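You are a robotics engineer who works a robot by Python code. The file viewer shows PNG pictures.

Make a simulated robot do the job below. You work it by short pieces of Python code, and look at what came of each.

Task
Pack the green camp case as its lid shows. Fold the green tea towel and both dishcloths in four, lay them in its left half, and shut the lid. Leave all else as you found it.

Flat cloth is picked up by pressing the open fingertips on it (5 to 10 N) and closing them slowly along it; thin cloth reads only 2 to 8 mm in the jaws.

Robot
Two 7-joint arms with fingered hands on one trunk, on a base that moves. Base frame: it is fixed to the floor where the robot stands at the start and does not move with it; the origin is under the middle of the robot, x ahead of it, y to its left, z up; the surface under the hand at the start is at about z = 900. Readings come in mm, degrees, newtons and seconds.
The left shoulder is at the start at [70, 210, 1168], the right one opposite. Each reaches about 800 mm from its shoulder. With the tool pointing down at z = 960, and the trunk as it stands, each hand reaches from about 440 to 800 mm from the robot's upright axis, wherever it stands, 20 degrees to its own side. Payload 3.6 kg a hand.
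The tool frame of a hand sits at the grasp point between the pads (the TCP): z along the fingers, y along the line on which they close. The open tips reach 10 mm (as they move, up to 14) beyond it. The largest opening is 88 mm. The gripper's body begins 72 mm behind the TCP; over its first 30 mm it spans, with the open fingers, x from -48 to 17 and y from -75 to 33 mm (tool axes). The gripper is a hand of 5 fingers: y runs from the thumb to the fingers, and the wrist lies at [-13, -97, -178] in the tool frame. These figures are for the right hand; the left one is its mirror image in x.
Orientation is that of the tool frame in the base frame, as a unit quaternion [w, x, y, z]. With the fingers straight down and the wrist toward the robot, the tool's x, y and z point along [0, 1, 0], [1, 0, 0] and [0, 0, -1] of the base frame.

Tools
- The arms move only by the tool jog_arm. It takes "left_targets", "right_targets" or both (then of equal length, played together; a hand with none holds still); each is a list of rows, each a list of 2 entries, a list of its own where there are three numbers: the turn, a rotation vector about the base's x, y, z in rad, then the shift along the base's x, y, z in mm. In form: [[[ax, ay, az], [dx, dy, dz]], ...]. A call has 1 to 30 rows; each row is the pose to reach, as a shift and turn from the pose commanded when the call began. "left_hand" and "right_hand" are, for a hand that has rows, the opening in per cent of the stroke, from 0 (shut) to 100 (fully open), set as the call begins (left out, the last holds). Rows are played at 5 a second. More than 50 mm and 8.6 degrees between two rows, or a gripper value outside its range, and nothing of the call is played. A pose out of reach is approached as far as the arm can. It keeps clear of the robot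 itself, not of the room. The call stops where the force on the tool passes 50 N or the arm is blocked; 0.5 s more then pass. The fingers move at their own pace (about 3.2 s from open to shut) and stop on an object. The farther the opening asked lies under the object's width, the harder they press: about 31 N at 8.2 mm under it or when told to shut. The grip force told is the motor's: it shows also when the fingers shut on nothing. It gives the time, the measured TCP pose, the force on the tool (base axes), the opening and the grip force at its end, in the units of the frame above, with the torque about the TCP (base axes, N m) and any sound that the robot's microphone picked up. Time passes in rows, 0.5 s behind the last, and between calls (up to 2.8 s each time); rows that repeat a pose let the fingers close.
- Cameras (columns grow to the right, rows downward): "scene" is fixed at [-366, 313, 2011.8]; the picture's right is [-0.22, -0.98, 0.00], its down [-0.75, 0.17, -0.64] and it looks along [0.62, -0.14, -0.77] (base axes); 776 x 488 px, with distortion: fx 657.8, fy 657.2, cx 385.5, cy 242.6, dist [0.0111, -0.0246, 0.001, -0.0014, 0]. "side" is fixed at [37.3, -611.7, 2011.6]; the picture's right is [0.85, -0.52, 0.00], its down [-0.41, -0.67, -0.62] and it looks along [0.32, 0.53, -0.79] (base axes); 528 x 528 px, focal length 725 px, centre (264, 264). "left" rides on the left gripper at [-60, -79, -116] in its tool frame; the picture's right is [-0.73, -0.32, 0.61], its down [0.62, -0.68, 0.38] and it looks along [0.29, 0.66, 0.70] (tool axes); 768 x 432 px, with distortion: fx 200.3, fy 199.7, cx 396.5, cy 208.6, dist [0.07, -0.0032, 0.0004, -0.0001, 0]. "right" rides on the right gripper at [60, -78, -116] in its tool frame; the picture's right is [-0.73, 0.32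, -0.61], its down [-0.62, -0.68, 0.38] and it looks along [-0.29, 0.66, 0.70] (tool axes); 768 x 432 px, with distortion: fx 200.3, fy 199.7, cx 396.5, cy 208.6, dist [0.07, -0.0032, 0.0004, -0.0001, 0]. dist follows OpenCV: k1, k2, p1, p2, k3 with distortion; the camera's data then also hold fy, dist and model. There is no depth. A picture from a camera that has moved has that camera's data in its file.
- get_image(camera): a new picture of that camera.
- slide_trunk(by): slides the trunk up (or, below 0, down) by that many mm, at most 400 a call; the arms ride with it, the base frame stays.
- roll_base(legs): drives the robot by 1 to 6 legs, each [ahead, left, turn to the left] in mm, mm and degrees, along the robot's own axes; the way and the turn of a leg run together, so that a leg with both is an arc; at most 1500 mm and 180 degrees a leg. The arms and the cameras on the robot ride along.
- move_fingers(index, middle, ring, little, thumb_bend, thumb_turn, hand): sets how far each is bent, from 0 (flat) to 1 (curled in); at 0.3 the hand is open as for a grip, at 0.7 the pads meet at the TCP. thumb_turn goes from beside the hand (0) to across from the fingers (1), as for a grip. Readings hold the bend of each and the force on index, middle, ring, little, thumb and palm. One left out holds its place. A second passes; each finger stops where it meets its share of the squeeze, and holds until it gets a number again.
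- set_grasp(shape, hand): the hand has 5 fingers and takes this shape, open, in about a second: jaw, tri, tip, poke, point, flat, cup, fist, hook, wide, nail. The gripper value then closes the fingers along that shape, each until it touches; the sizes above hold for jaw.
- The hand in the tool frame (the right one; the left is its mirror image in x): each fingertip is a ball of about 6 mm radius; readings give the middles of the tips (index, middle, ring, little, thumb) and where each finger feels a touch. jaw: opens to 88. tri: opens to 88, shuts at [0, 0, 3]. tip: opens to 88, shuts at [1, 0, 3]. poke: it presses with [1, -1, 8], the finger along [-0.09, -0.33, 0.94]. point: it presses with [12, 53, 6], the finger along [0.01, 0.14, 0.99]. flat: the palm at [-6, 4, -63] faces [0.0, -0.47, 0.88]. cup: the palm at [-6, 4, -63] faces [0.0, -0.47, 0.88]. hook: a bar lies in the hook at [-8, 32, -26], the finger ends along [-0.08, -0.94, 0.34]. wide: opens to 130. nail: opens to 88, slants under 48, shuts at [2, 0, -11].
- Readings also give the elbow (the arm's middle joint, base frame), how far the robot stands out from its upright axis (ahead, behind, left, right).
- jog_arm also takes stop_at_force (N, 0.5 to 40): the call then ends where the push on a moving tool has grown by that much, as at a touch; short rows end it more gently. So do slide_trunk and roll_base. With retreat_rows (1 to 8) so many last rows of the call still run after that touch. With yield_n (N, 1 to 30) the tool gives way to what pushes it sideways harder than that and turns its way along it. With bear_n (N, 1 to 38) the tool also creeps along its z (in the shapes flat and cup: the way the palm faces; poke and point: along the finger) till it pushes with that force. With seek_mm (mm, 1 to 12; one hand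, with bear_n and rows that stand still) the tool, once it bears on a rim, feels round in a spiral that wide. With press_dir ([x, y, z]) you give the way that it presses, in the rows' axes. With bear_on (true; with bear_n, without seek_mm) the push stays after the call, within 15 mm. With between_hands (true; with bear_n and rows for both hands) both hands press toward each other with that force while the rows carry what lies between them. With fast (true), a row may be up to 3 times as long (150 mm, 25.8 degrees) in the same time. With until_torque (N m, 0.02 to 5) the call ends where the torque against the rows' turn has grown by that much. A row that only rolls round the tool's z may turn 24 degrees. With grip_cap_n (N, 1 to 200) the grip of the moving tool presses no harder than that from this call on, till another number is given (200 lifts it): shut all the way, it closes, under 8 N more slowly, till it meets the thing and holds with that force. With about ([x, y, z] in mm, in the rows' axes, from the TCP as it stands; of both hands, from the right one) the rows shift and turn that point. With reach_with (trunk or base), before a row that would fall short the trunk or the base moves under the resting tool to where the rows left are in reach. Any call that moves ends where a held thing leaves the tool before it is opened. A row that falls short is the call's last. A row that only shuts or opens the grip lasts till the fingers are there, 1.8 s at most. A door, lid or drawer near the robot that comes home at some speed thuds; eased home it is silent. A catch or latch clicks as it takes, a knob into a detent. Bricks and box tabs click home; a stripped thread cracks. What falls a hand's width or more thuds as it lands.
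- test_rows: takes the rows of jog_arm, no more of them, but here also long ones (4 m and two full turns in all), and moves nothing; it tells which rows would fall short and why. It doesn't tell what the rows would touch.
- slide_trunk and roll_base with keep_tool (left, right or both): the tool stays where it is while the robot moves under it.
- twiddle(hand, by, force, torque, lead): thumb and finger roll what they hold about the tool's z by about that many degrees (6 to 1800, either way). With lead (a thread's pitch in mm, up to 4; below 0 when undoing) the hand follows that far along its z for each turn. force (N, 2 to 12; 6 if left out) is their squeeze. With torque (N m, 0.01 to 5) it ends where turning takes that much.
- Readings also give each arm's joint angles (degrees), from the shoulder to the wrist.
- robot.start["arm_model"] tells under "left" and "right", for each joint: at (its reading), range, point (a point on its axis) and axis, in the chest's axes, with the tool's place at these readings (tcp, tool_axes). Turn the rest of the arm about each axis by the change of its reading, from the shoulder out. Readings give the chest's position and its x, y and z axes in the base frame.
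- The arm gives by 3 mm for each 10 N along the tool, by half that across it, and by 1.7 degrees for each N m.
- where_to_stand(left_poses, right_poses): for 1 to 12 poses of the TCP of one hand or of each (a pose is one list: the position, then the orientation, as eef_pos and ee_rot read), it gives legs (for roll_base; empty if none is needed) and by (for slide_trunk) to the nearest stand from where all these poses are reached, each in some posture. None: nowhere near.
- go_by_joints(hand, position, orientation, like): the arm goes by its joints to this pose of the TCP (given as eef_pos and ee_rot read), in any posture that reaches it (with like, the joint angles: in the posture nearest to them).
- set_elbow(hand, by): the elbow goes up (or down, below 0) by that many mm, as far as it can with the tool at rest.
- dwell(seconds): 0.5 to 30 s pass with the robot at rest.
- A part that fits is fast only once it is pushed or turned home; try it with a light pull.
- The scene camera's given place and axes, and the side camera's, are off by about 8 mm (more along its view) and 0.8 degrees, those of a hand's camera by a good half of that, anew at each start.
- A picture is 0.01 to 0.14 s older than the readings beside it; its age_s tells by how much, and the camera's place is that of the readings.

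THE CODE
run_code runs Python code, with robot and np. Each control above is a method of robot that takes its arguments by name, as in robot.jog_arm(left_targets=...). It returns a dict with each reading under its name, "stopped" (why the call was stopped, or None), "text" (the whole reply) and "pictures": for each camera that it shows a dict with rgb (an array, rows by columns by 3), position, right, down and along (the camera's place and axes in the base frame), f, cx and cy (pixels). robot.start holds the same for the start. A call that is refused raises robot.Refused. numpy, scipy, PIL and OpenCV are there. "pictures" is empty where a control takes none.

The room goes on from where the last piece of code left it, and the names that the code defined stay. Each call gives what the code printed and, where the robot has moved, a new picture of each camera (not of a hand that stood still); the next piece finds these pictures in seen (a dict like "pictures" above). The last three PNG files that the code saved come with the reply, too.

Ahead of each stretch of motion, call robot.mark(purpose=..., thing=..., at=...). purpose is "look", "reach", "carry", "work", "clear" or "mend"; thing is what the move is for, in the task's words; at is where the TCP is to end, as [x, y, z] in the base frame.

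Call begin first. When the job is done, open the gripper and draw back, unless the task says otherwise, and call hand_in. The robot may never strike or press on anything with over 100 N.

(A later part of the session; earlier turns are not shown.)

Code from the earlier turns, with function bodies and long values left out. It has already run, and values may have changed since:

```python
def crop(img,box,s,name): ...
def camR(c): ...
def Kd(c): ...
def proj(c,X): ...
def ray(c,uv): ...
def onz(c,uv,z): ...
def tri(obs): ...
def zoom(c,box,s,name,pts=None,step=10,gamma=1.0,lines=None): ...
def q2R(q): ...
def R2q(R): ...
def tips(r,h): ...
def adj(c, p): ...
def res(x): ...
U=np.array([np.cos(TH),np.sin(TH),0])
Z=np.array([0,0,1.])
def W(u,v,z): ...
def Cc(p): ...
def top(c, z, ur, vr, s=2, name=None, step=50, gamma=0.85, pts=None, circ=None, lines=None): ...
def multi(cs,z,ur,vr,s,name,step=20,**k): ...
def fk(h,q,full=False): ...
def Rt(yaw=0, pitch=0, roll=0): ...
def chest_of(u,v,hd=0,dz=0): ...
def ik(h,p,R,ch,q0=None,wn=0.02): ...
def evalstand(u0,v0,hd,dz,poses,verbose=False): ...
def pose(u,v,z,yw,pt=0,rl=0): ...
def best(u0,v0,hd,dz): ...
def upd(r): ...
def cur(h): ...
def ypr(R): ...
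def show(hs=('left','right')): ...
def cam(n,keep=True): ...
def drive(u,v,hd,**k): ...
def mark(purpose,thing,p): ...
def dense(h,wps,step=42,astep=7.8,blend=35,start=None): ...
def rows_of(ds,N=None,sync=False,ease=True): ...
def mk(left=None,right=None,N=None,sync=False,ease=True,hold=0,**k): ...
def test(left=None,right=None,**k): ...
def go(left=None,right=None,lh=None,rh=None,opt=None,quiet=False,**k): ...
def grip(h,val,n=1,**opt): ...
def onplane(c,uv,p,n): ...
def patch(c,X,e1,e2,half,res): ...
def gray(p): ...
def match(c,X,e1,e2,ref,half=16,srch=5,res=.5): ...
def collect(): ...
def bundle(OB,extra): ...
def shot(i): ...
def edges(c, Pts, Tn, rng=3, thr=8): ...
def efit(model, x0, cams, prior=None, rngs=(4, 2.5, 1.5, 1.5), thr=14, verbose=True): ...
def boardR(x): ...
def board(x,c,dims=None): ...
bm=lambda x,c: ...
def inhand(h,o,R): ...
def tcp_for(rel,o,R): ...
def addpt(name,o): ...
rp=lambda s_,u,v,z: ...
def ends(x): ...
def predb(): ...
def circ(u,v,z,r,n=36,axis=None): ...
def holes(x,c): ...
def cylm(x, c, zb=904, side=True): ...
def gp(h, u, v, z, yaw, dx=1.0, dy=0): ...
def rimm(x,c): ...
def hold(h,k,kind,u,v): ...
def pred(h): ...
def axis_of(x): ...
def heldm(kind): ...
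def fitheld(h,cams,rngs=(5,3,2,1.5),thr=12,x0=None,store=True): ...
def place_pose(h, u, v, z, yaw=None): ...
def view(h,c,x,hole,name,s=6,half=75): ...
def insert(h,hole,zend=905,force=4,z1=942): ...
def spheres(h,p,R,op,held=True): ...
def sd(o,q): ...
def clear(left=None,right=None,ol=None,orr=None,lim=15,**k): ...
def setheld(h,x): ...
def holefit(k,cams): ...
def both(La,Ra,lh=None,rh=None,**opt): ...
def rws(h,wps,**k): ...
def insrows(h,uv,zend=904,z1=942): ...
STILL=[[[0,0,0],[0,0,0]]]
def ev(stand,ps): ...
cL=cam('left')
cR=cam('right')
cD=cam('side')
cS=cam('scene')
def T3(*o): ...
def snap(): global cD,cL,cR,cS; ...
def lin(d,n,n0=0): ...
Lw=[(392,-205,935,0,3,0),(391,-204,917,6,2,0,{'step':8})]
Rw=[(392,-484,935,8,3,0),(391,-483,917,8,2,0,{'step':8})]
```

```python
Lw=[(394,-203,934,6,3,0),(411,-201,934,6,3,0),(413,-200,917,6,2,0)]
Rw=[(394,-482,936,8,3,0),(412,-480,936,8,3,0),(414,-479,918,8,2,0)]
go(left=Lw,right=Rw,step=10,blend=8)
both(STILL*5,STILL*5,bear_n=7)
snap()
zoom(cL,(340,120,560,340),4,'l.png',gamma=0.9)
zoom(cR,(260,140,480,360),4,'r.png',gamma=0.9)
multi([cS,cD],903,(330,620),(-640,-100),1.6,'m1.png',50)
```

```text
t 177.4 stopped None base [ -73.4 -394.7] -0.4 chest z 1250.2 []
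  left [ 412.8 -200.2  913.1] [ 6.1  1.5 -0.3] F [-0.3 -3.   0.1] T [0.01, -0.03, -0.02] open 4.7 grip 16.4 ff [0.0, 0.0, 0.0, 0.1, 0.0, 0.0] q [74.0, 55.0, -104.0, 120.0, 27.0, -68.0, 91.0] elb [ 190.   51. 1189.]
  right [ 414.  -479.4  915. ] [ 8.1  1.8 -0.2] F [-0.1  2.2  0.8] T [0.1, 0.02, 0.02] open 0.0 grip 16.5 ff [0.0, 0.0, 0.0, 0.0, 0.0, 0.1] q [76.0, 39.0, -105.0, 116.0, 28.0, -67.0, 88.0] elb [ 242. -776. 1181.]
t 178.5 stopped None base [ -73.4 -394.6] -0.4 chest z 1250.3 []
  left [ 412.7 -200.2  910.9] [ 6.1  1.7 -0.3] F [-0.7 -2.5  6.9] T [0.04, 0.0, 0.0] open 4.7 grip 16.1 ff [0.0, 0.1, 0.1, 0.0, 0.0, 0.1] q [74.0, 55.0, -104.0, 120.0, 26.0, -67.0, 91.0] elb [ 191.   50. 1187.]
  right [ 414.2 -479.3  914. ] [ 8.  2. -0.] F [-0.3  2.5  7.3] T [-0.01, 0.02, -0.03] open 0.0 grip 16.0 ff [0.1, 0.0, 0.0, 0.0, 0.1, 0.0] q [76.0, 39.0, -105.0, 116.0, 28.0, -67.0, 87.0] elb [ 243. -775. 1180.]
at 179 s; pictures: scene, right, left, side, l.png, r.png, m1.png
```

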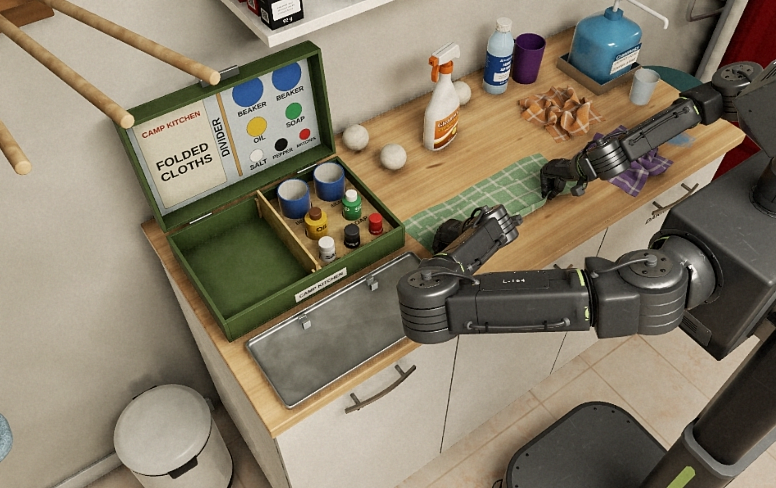

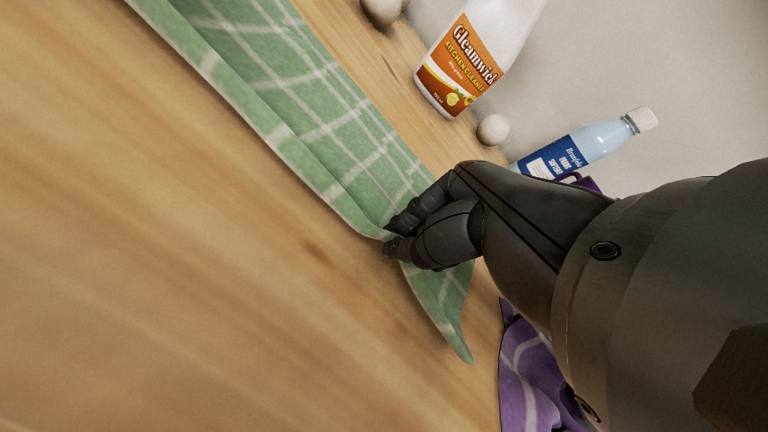

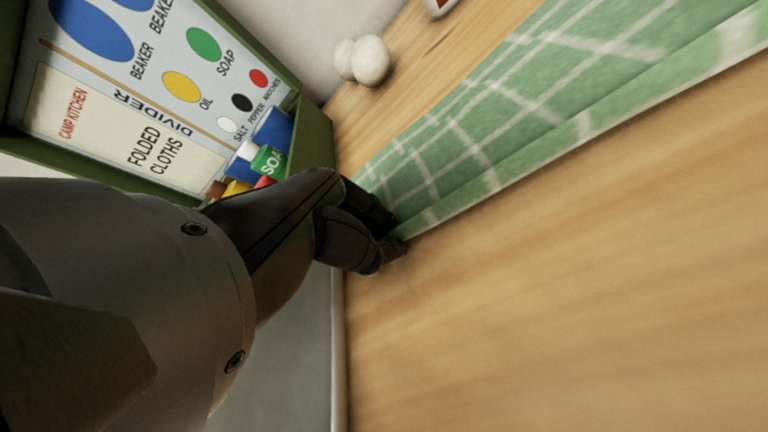

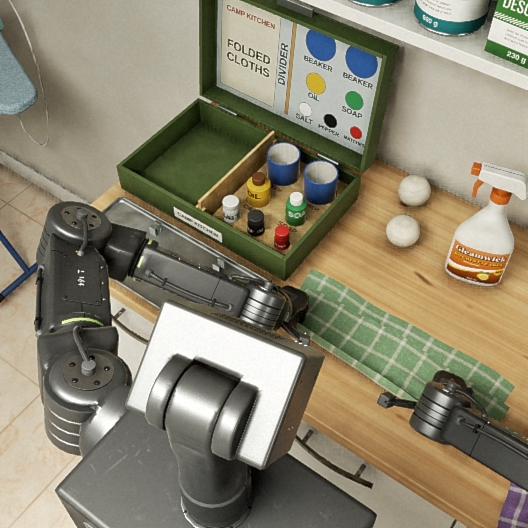

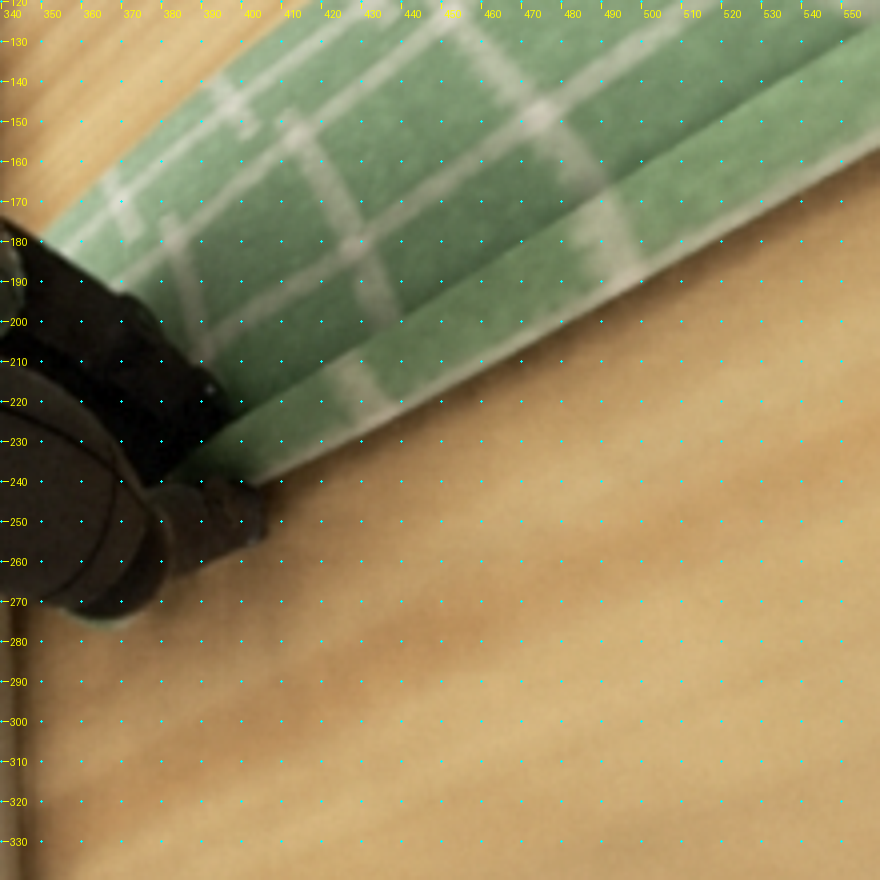

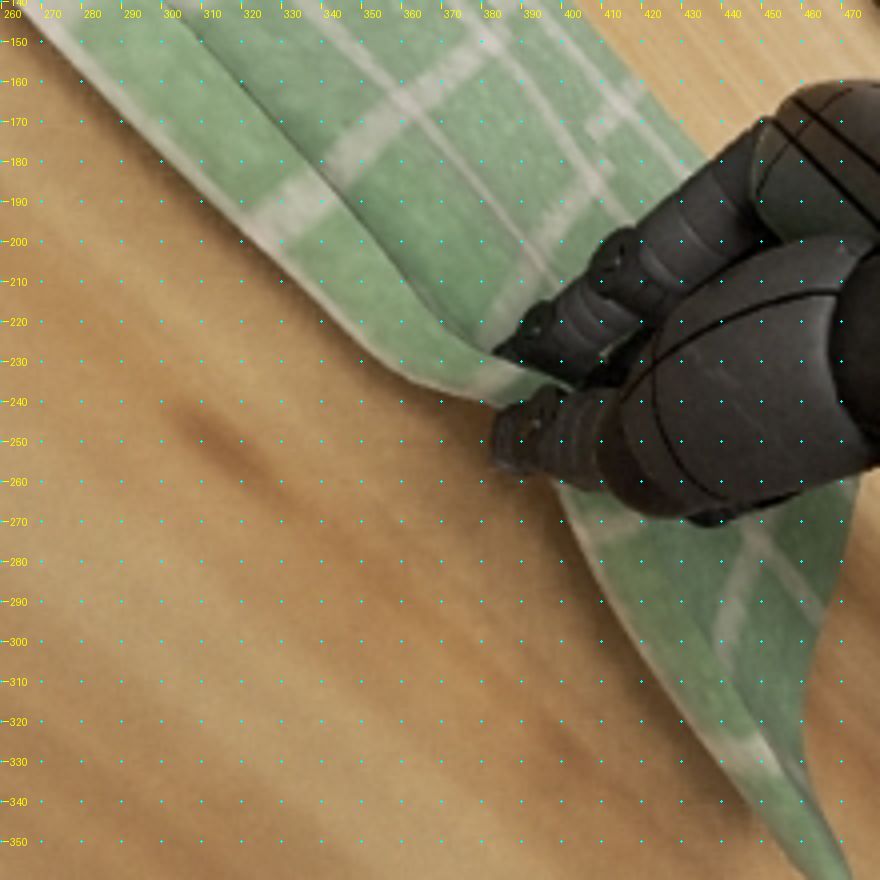

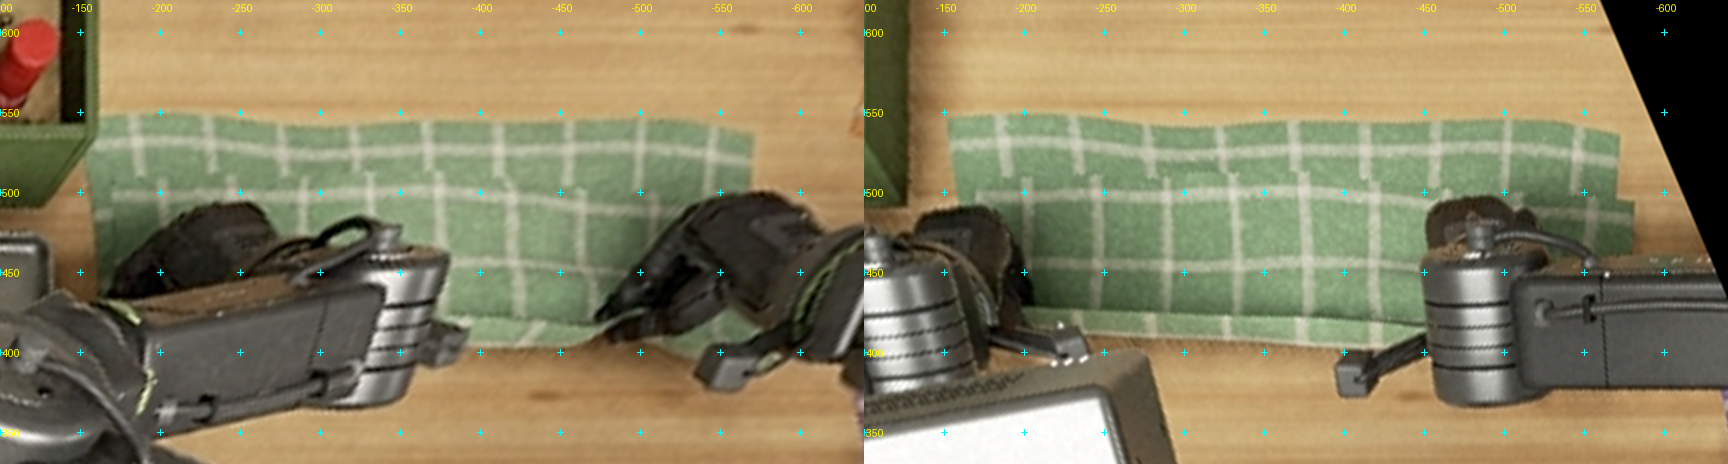

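```python
mark('clear','green tea towel',(440,-200,990))
La=lin((3,0,4),1)+[[[0,0,0],list(map(float,(3+2.7*(i+1))*U+4*Z))] for i in range(6)]
both(La,La,lh=45,rh=45)
go(left=[(434,-200,950,4,2,0),(440,-205,1000,-10,2,0)],right=[(435,-480,950,8,2,0),(430,-540,1030,8,2,0)],lh=100,rh=60,step=28)
snap()
multi([cS,cD],905,(330,620),(-640,-100),1.6,'m1.png',50)
multi([cL,cR],905,(330,620),(-640,-100),1.6,'m2.png',50)
```

```text
t 180.4 stopped None base [ -73.4 -394.7] -0.4 chest z 1250.2 []
  left [ 432.5 -199.4  912.1] [ 6.1  1.5 -0.3] F [-0.7 -0.1  0.2] T [0.02, -0.08, 0.01] open 39.8 grip 0.0 ff [0.0, 0.0, 0.0, 0.1, 0.0, 0.0] q [74.0, 53.0, -103.0, 116.0, 28.0, -66.0, 89.0] elb [ 197.   46. 1188.]
  right [ 433.6 -479.6  915.3] [ 8.1  1.8 -0.2] F [ 0.6  0.3 -0.3] T [-0.04, 0.07, 0.0] open 38.2 grip 0.0 ff [0.0, 0.0, 0.0, 0.0, 0.0, 0.0] q [76.0, 38.0, -104.0, 112.0, 30.0, -65.0, 85.0] elb [ 247. -771. 1182.]
t 182.2 stopped None base [ -73.4 -394.7] -0.4 chest z 1248.4 []
  left [ 440.2 -204.8 1000.2] [-10.    2.1   0.2] F [ 0.  -0.7 -0.7] T [0.07, -0.06, 0.02] open 82.7 grip 0.0 ff [0.0, 0.0, 0.0, 0.1, 0.0, 0.1] q [86.0, 59.0, -100.0, 121.0, 46.0, -59.0, 66.0] elb [ 181.   65. 1232.]
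  right [ 429.9 -540.3 1029.7] [ 8.1  1.8 -0. ] F [ 0.1 -0.4 -0.2] T [0.04, 0.02, 0.02] open 52.3 grip 0.1 ff [0.0, 0.1, 0.0, 0.0, 0.0, 0.0] q [91.0, 52.0, -100.0, 124.0, 48.0, -67.0, 73.0] elb [ 206. -831. 1248.]
at 182 s; pictures: scene, right, left, side, m1.png, m2.png
```

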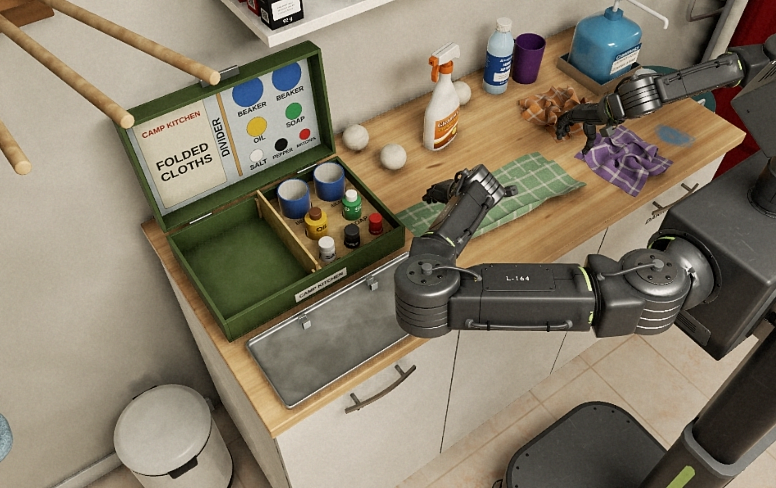

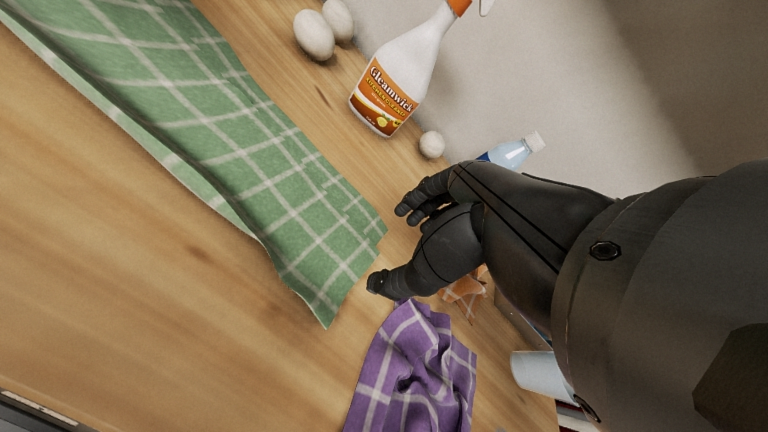

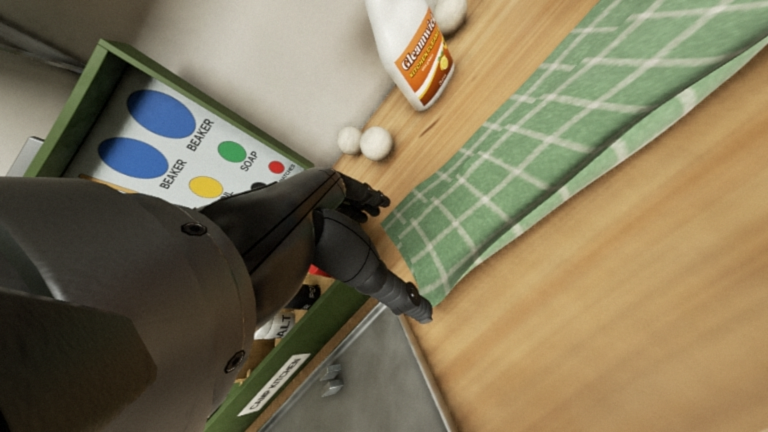

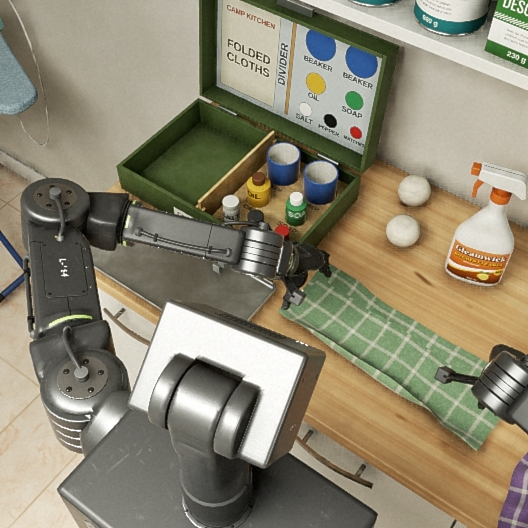

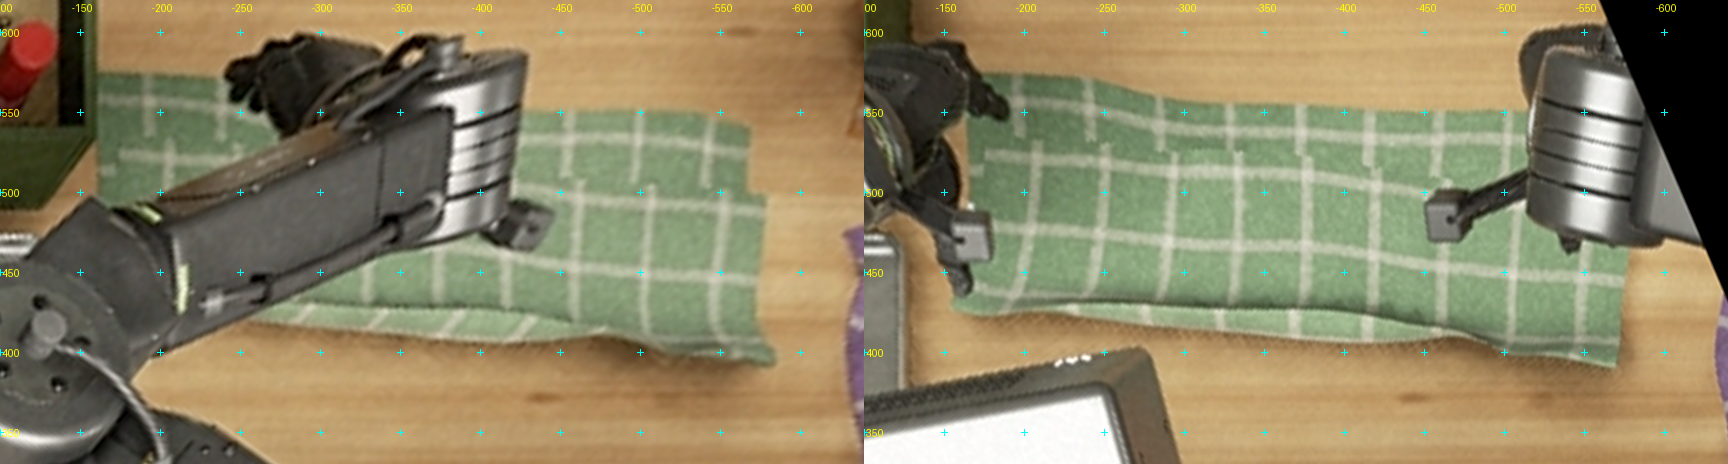

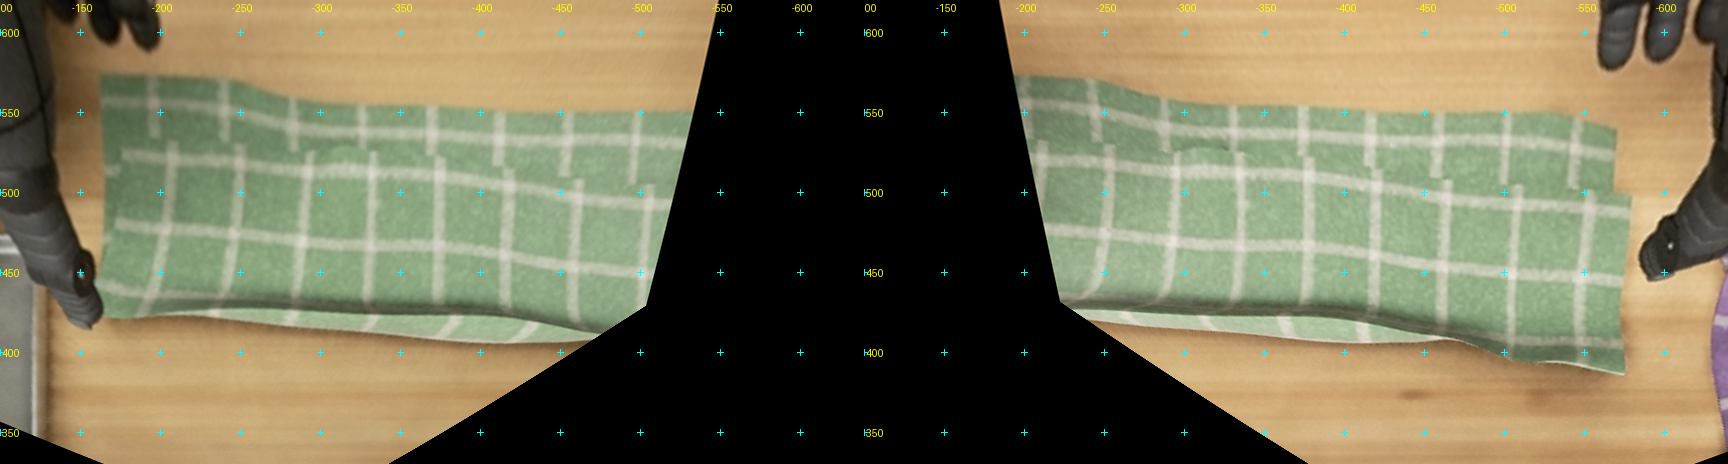

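```python
Lw=[(455,-300,985,-55,1,0),(463,-371,945,-94.5,0.8,0),(463,-371,918,-94.5,0.8,0,{'step':10})]
Rw=[(420,-600,1060,8,2,0),(400,-640,1080,8,2,0),(400,-641,1080,8,2,0)]
clear(Lw,Rw,ol=88,orr=60)
```

```text
16 rows; hands apart 196 {}
every row is in reach
at 182 s; pictures: scene, side
```

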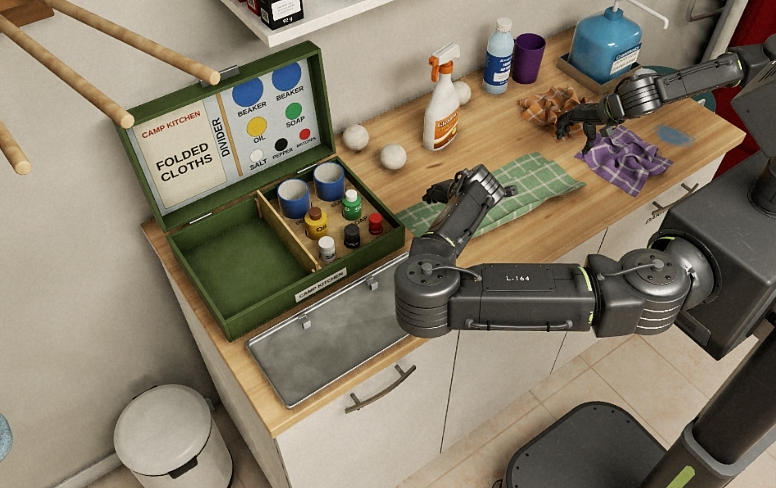

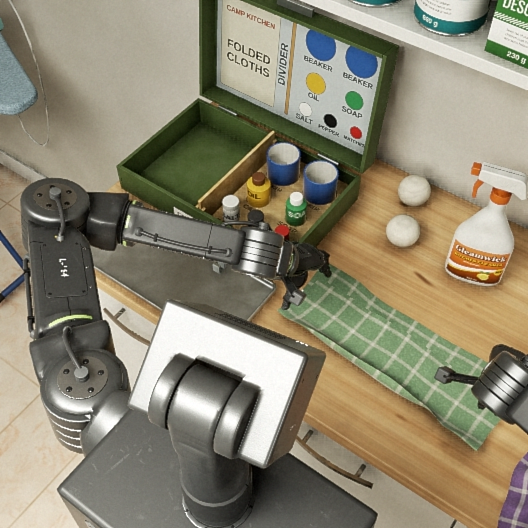

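```python
mark('reach','green tea towel',(463,-371,911))
go(left=Lw,right=Rw,lh=100)
def one(h,rows,val=None,**opt):
    a={h+'_targets':rows}
    if val is not None: a[h+'_hand']=float(val)
    r=upd(robot.jog_arm(**a,**opt)); show(); return r
one('left',STILL*6,bear_n=10)
mark('work','green tea towel',(463,-371,911))
one('left',STILL*14,0,bear_n=10,grip_cap_n=7)
snap()
zoom(cL,(250,100,600,400),3,'l.png',gamma=0.9)
multi([cS,cD],905,(330,620),(-640,-100),1.6,'m1.png',50)
```

```text
t 186.5 stopped None base [ -73.4 -394.7] -0.4 chest z 1249.6 []
  left [ 463.2 -371.7  918.1] [-94.7   1.   -0.3] F [-0.1 -0.4  0.6] T [0.08, -0.03, -0.01] open 82.7 grip 0.2 ff [0.0, 0.0, 0.0, 0.1, 0.0, 0.1] q [74.0, 26.0, -94.0, 73.0, 113.0, -52.0, -60.0] elb [ 277.  -76. 1170.]
  right [ 400.7 -641.2 1079.1] [8.1 2.  0.1] F [-0.1  0.5 -0.3] T [-0.04, -0.02, -0.03] open 52.3 grip 0.1 ff [0.0, 0.1, 0.0, 0.0, 0.0, 0.1] q [96.0, 74.0, -96.0, 130.0, 60.0, -64.0, 55.0] elb [ 108. -891. 1259.]
t 188.2 stopped None base [ -73.4 -394.6] -0.4 chest z 1249.6 []
  left [ 463.3 -371.6  909.9] [-94.5   1.3  -0.1] F [ 0.9  1.6 10.2] T [-0.13, -0.04, 0.0] open 87.4 grip 0.0 ff [0.0, 0.0, 0.0, 0.0, 0.1, 0.1] q [73.0, 26.0, -93.0, 72.0, 112.0, -52.0, -61.0] elb [ 276.  -78. 1165.]
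  right [ 399.9 -641.1 1079.3] [8.1 2.  0.1] F [ 0.4 -0.4  0.1] T [0.05, 0.07, 0.03] open 52.3 grip 0.1 ff [0.0, 0.1, 0.1, 0.1, 0.1, 0.0] q [96.0, 74.0, -96.0, 130.0, 60.0, -64.0, 55.0] elb [ 108. -890. 1259.]
t 195.5 stopped None base [ -73.4 -394.6] -0.4 chest z 1249.6 []
  left [ 463.6 -372.6  911.6] [-94.7   0.9   0.1] F [ 1.  -0.5 11.3] T [0.07, -0.09, -0.05] open 14.8 grip 6.8 ff [0.0, 0.1, 0.0, 0.0, 0.1, 0.0] q [73.0, 25.0, -93.0, 72.0, 112.0, -52.0, -61.0] elb [ 277.  -79. 1166.]
  right [ 400.  -641.2 1079.6] [8.1 2.  0.1] F [ 0.  -0.7  0.3] T [0.08, 0.04, 0.05] open 52.3 grip 0.0 ff [0.1, 0.0, 0.0, 0.0, 0.0, 0.0] q [96.0, 74.0, -96.0, 130.0, 60.0, -64.0, 55.0] elb [ 108. -890. 1259.]
at 196 s; pictures: scene, right, left, side, l.png, m1.png
```

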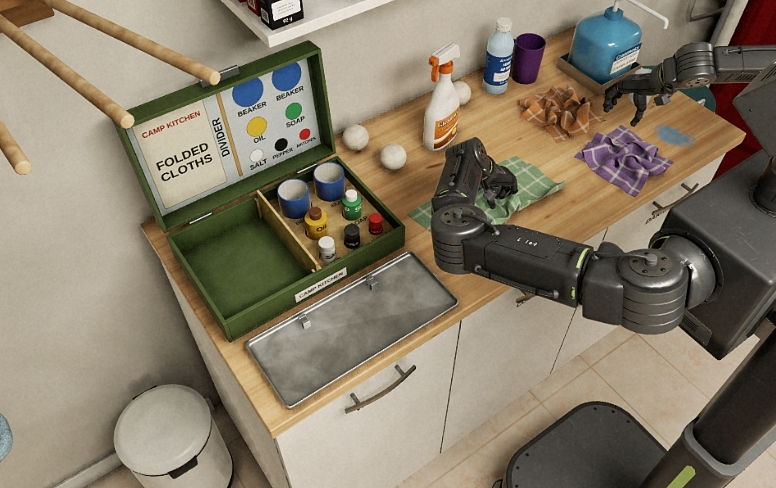

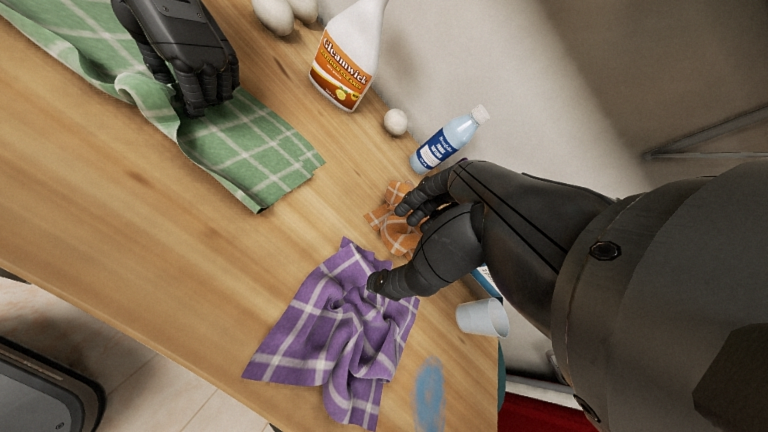

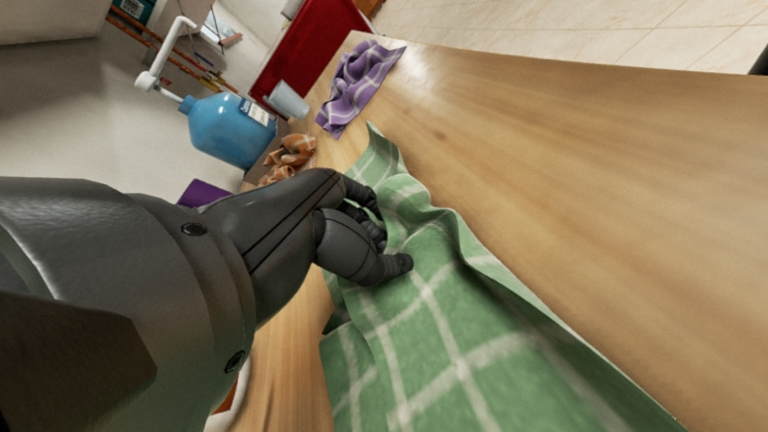

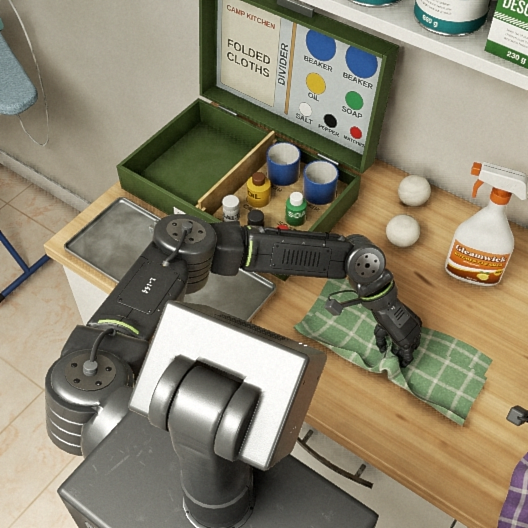

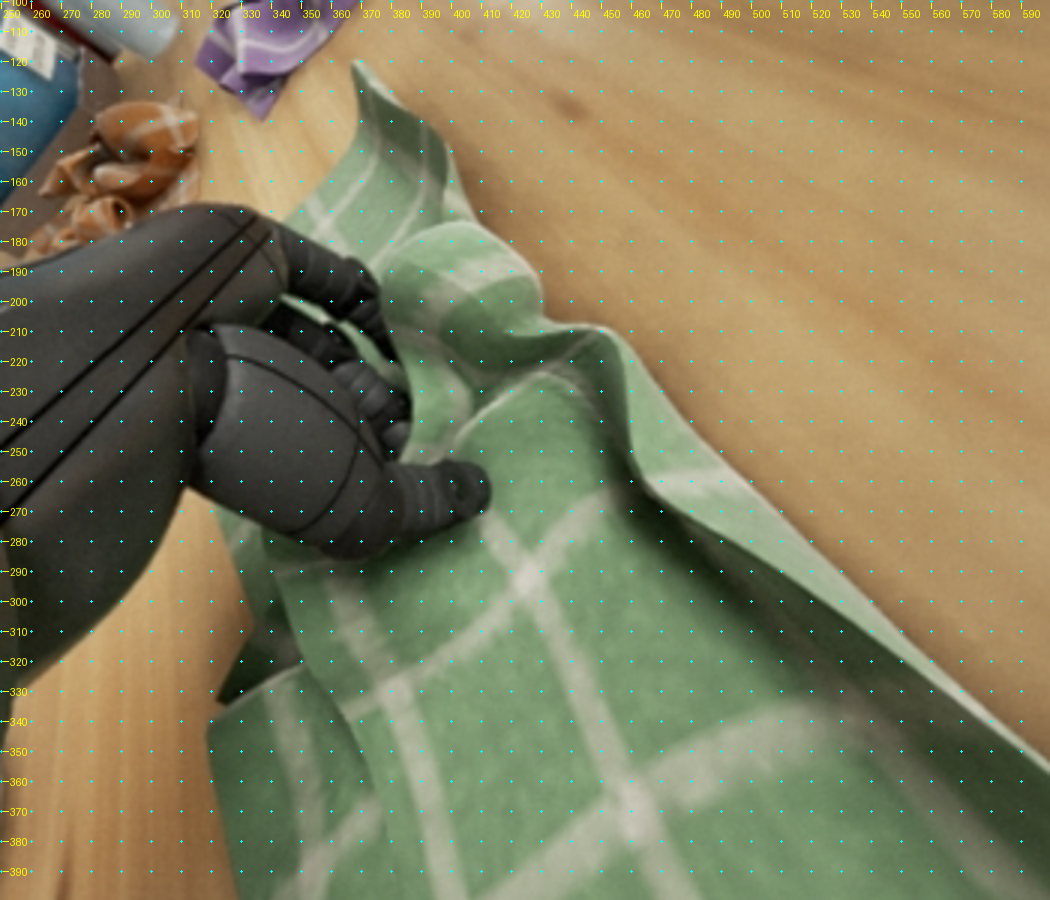

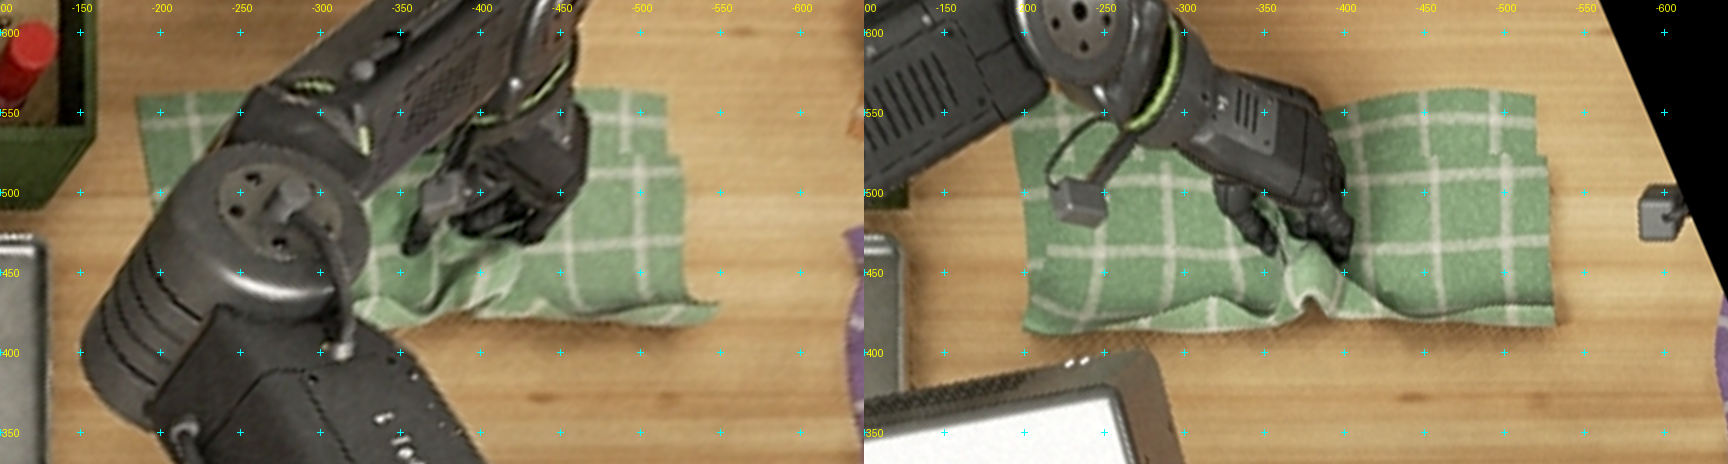

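```python
mark('work','green tea towel',(463,-371,1000))
one('left',STILL*3,0,grip_cap_n=22)
go(left=[(463,-372,930,-94.5,0.8,0,{'step':8}),(463,-372,1000,-94.5,0.8,0)],step=18)
snap()
zoom(cL,(250,100,700,432),3,'l.png',gamma=0.9)
zoom(cR,(0,0,400,260),3,'r.png',gamma=0.9)
zoom(cD,(280,240,528,440),5,'d.png')
```

```text
t 196.9 stopped None base [ -73.4 -394.6] -0.4 chest z 1249.6 []
  left [ 463.1 -372.1  911.8] [-94.7   0.9   0.1] F [-0.2  1.2 12. ] T [-0.01, -0.08, -0.05] open 6.6 grip 21.7 ff [0.0, 0.0, 0.0, 0.1, 0.0, 0.1] q [73.0, 25.0, -93.0, 72.0, 112.0, -52.0, -61.0] elb [ 277.  -79. 1165.]
  right [ 399.8 -640.9 1079.6] [ 8.1  2.  -0. ] F [-0.1 -0.4  0. ] T [0.04, 0.0, 0.03] open 52.3 grip 0.0 ff [0.1, 0.0, 0.0, 0.0, 0.0, 0.1] q [96.0, 74.0, -96.0, 130.0, 60.0, -64.0, 55.0] elb [ 108. -890. 1259.]
t 199.0 stopped None base [ -73.4 -394.7] -0.4 chest z 1250.6 []
  left [ 463.  -371.2  995.1] [-94.7   0.9  -0.1] F [ 0.2 -0.1 -0.3] T [0.01, -0.0, -0.05] open 5.1 grip 22.4 ff [0.1, 0.1, 0.0, 0.0, 0.0, 0.1] q [82.0, 29.0, -91.0, 80.0, 113.0, -57.0, -53.0] elb [ 280.  -62. 1209.]
at 199 s; pictures: scene, left, side, l.png, r.png, d.png
```

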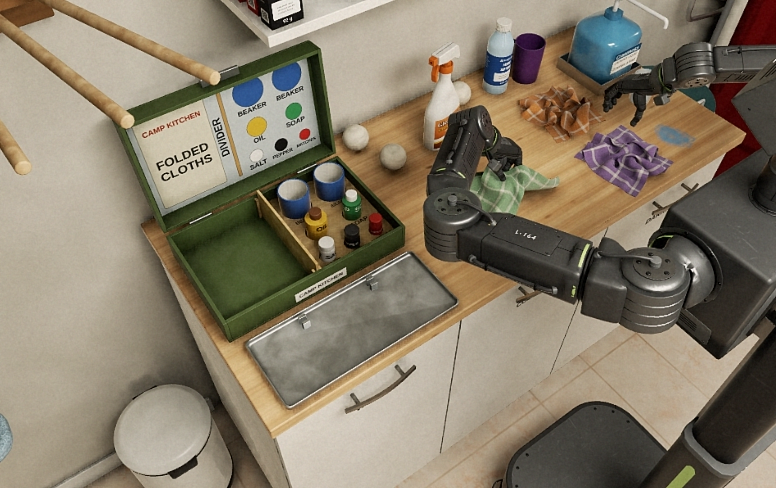

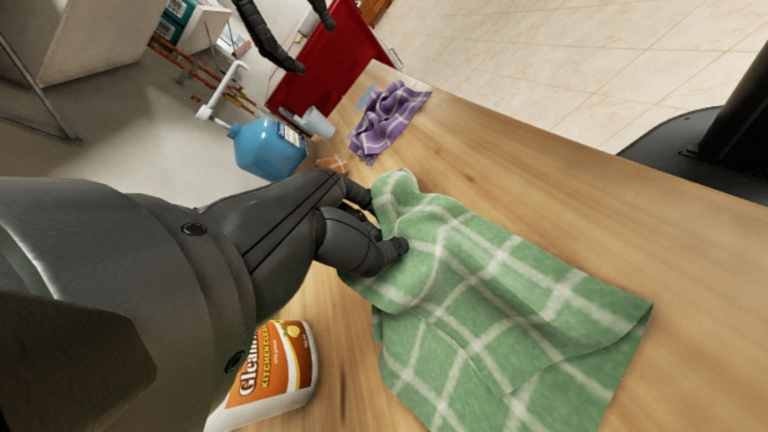

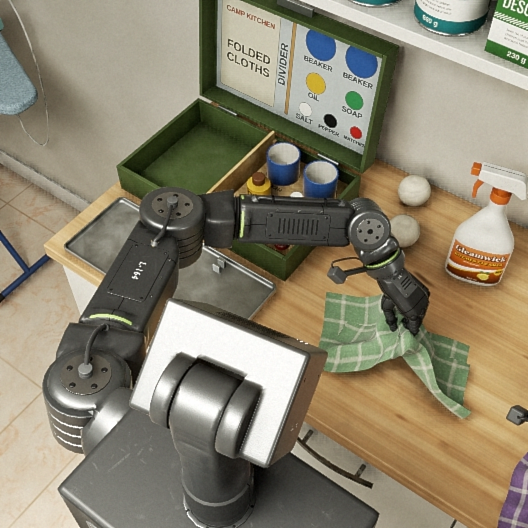

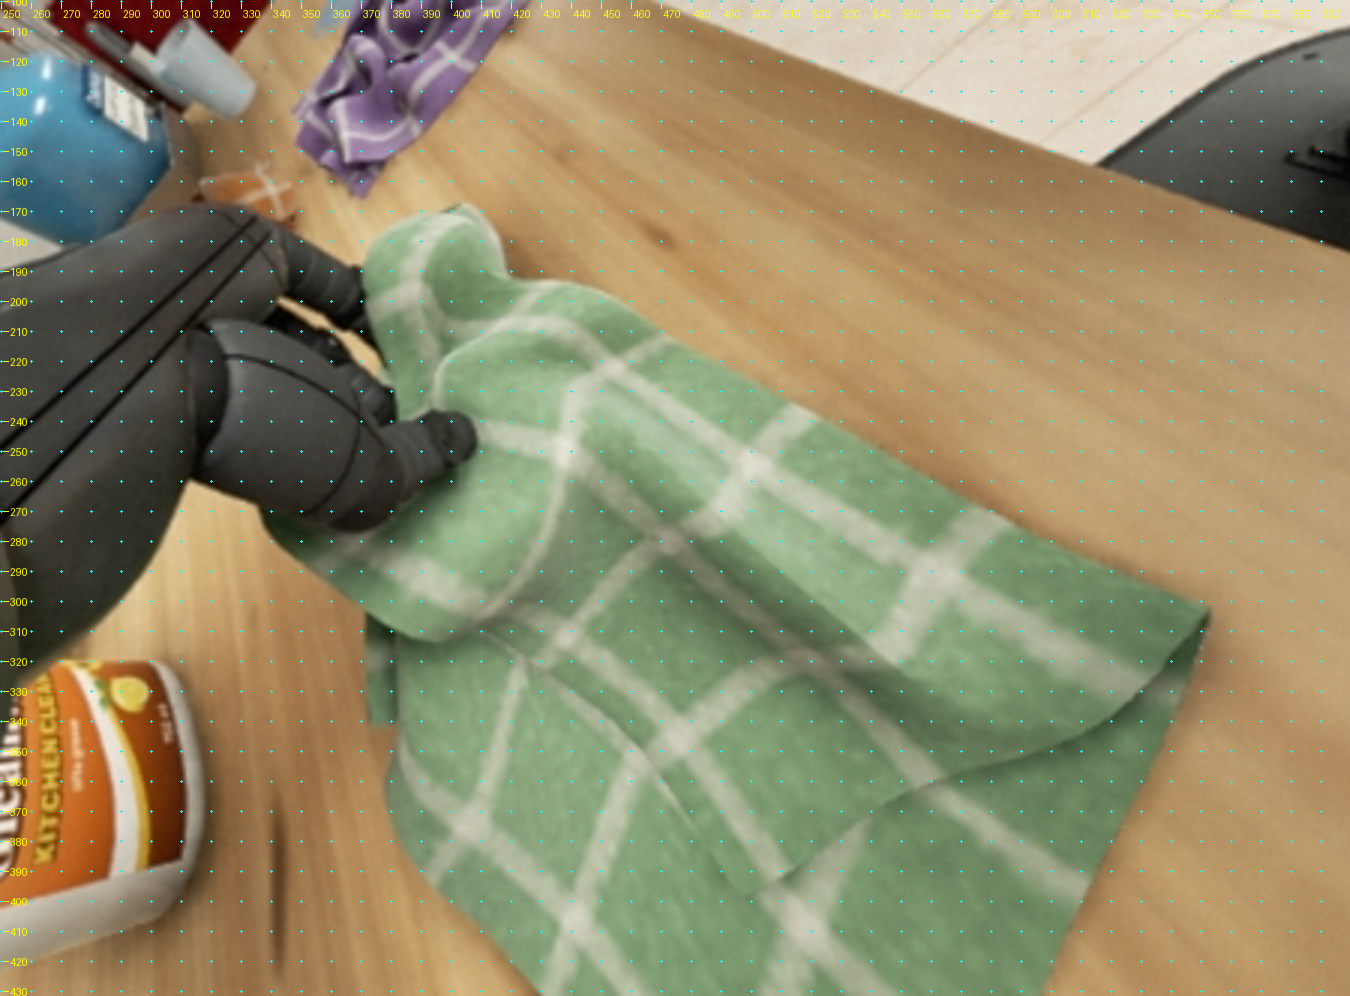

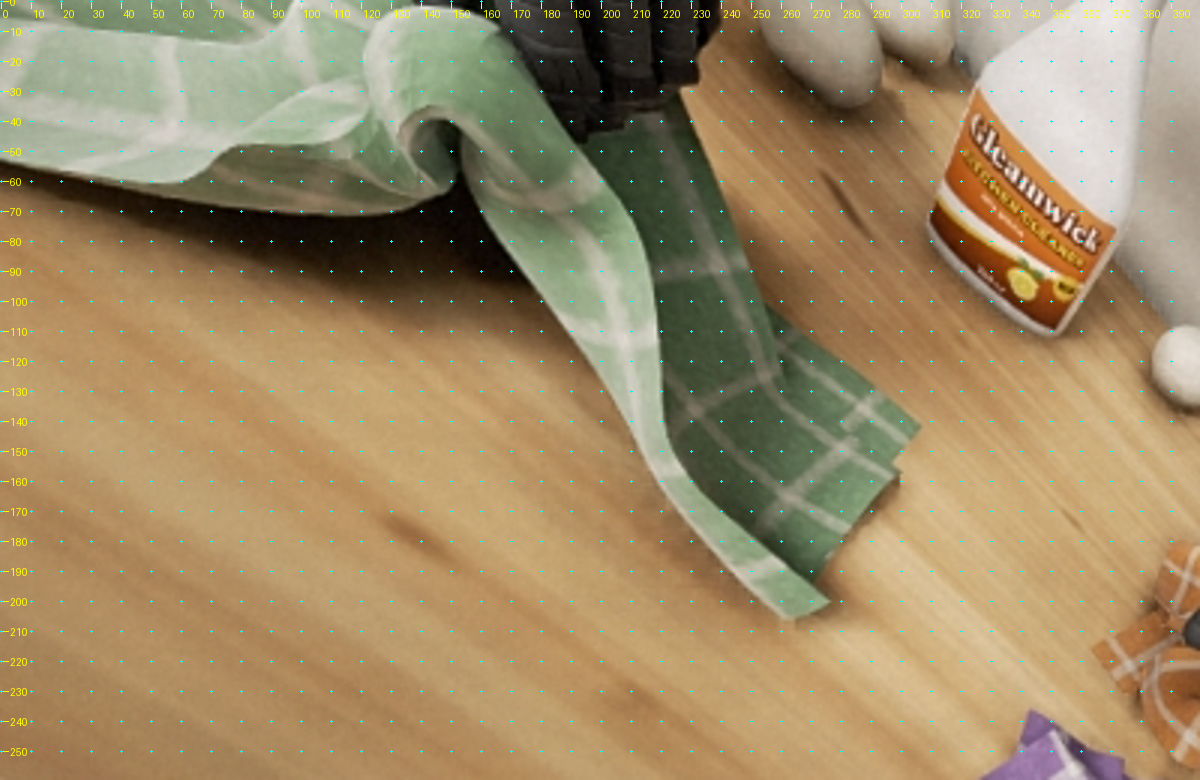

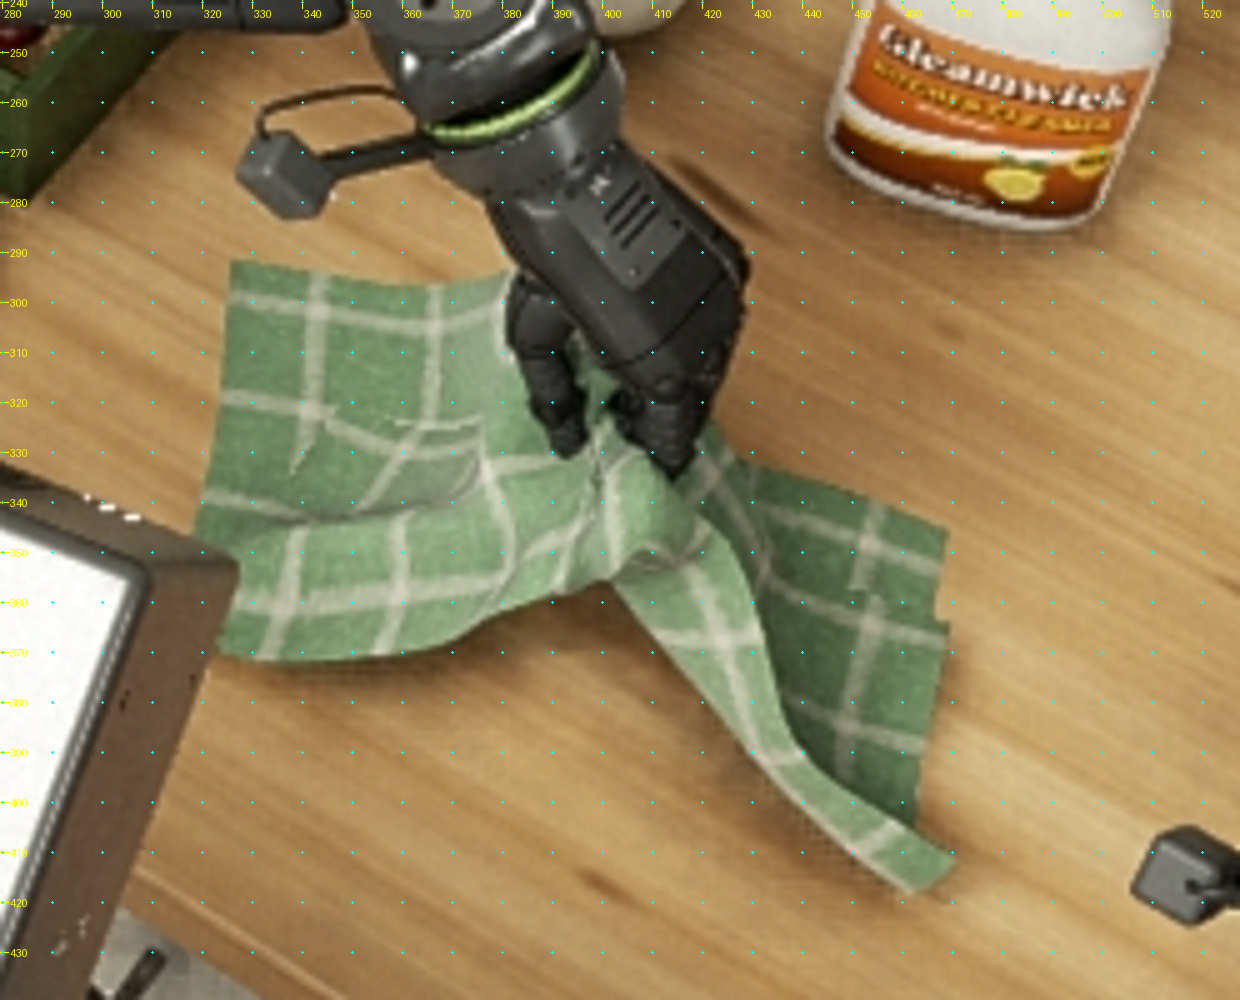

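```python
for n,a,b in [('L1x2',(442,408),(366,304)),('L1x3',(405,372),(381,300)),('L1x3b',(405,372),(366,304)),('Ucorner',(497,398),(338,334)),('U7x1',(474,348),(360,327)),('U7x2',(437,312),(376,326)),('apex',(652,302),(323,370))]:
    print(n); T3((cL,a),(cD,b))
zoom(cS,(440,130,580,240),9,'s.png')
zoom(cL,(330,240,480,420),6,'l.png',gamma=0.8)
```

```text
L1x2
[ 527.8 -282.2  913.6] [0.4, 0.2]
L1x3
[ 527.8 -308.7  947. ] [1.4, 0.6]
L1x3b
[ 486.5 -300.9  990. ] [13.9, 4.4]
Ucorner
[ 500.3 -261.4  836.7] [17.6, 7.0]
U7x1
[ 476.9 -300.2  917. ] [0.3, 0.1]
U7x2
[ 478.9 -328.6  944. ] [0.9, 0.4]
apex
[ 368.6 -283.8  905.3] [21.5, 4.4]
at 199 s; pictures: s.png, l.png
```

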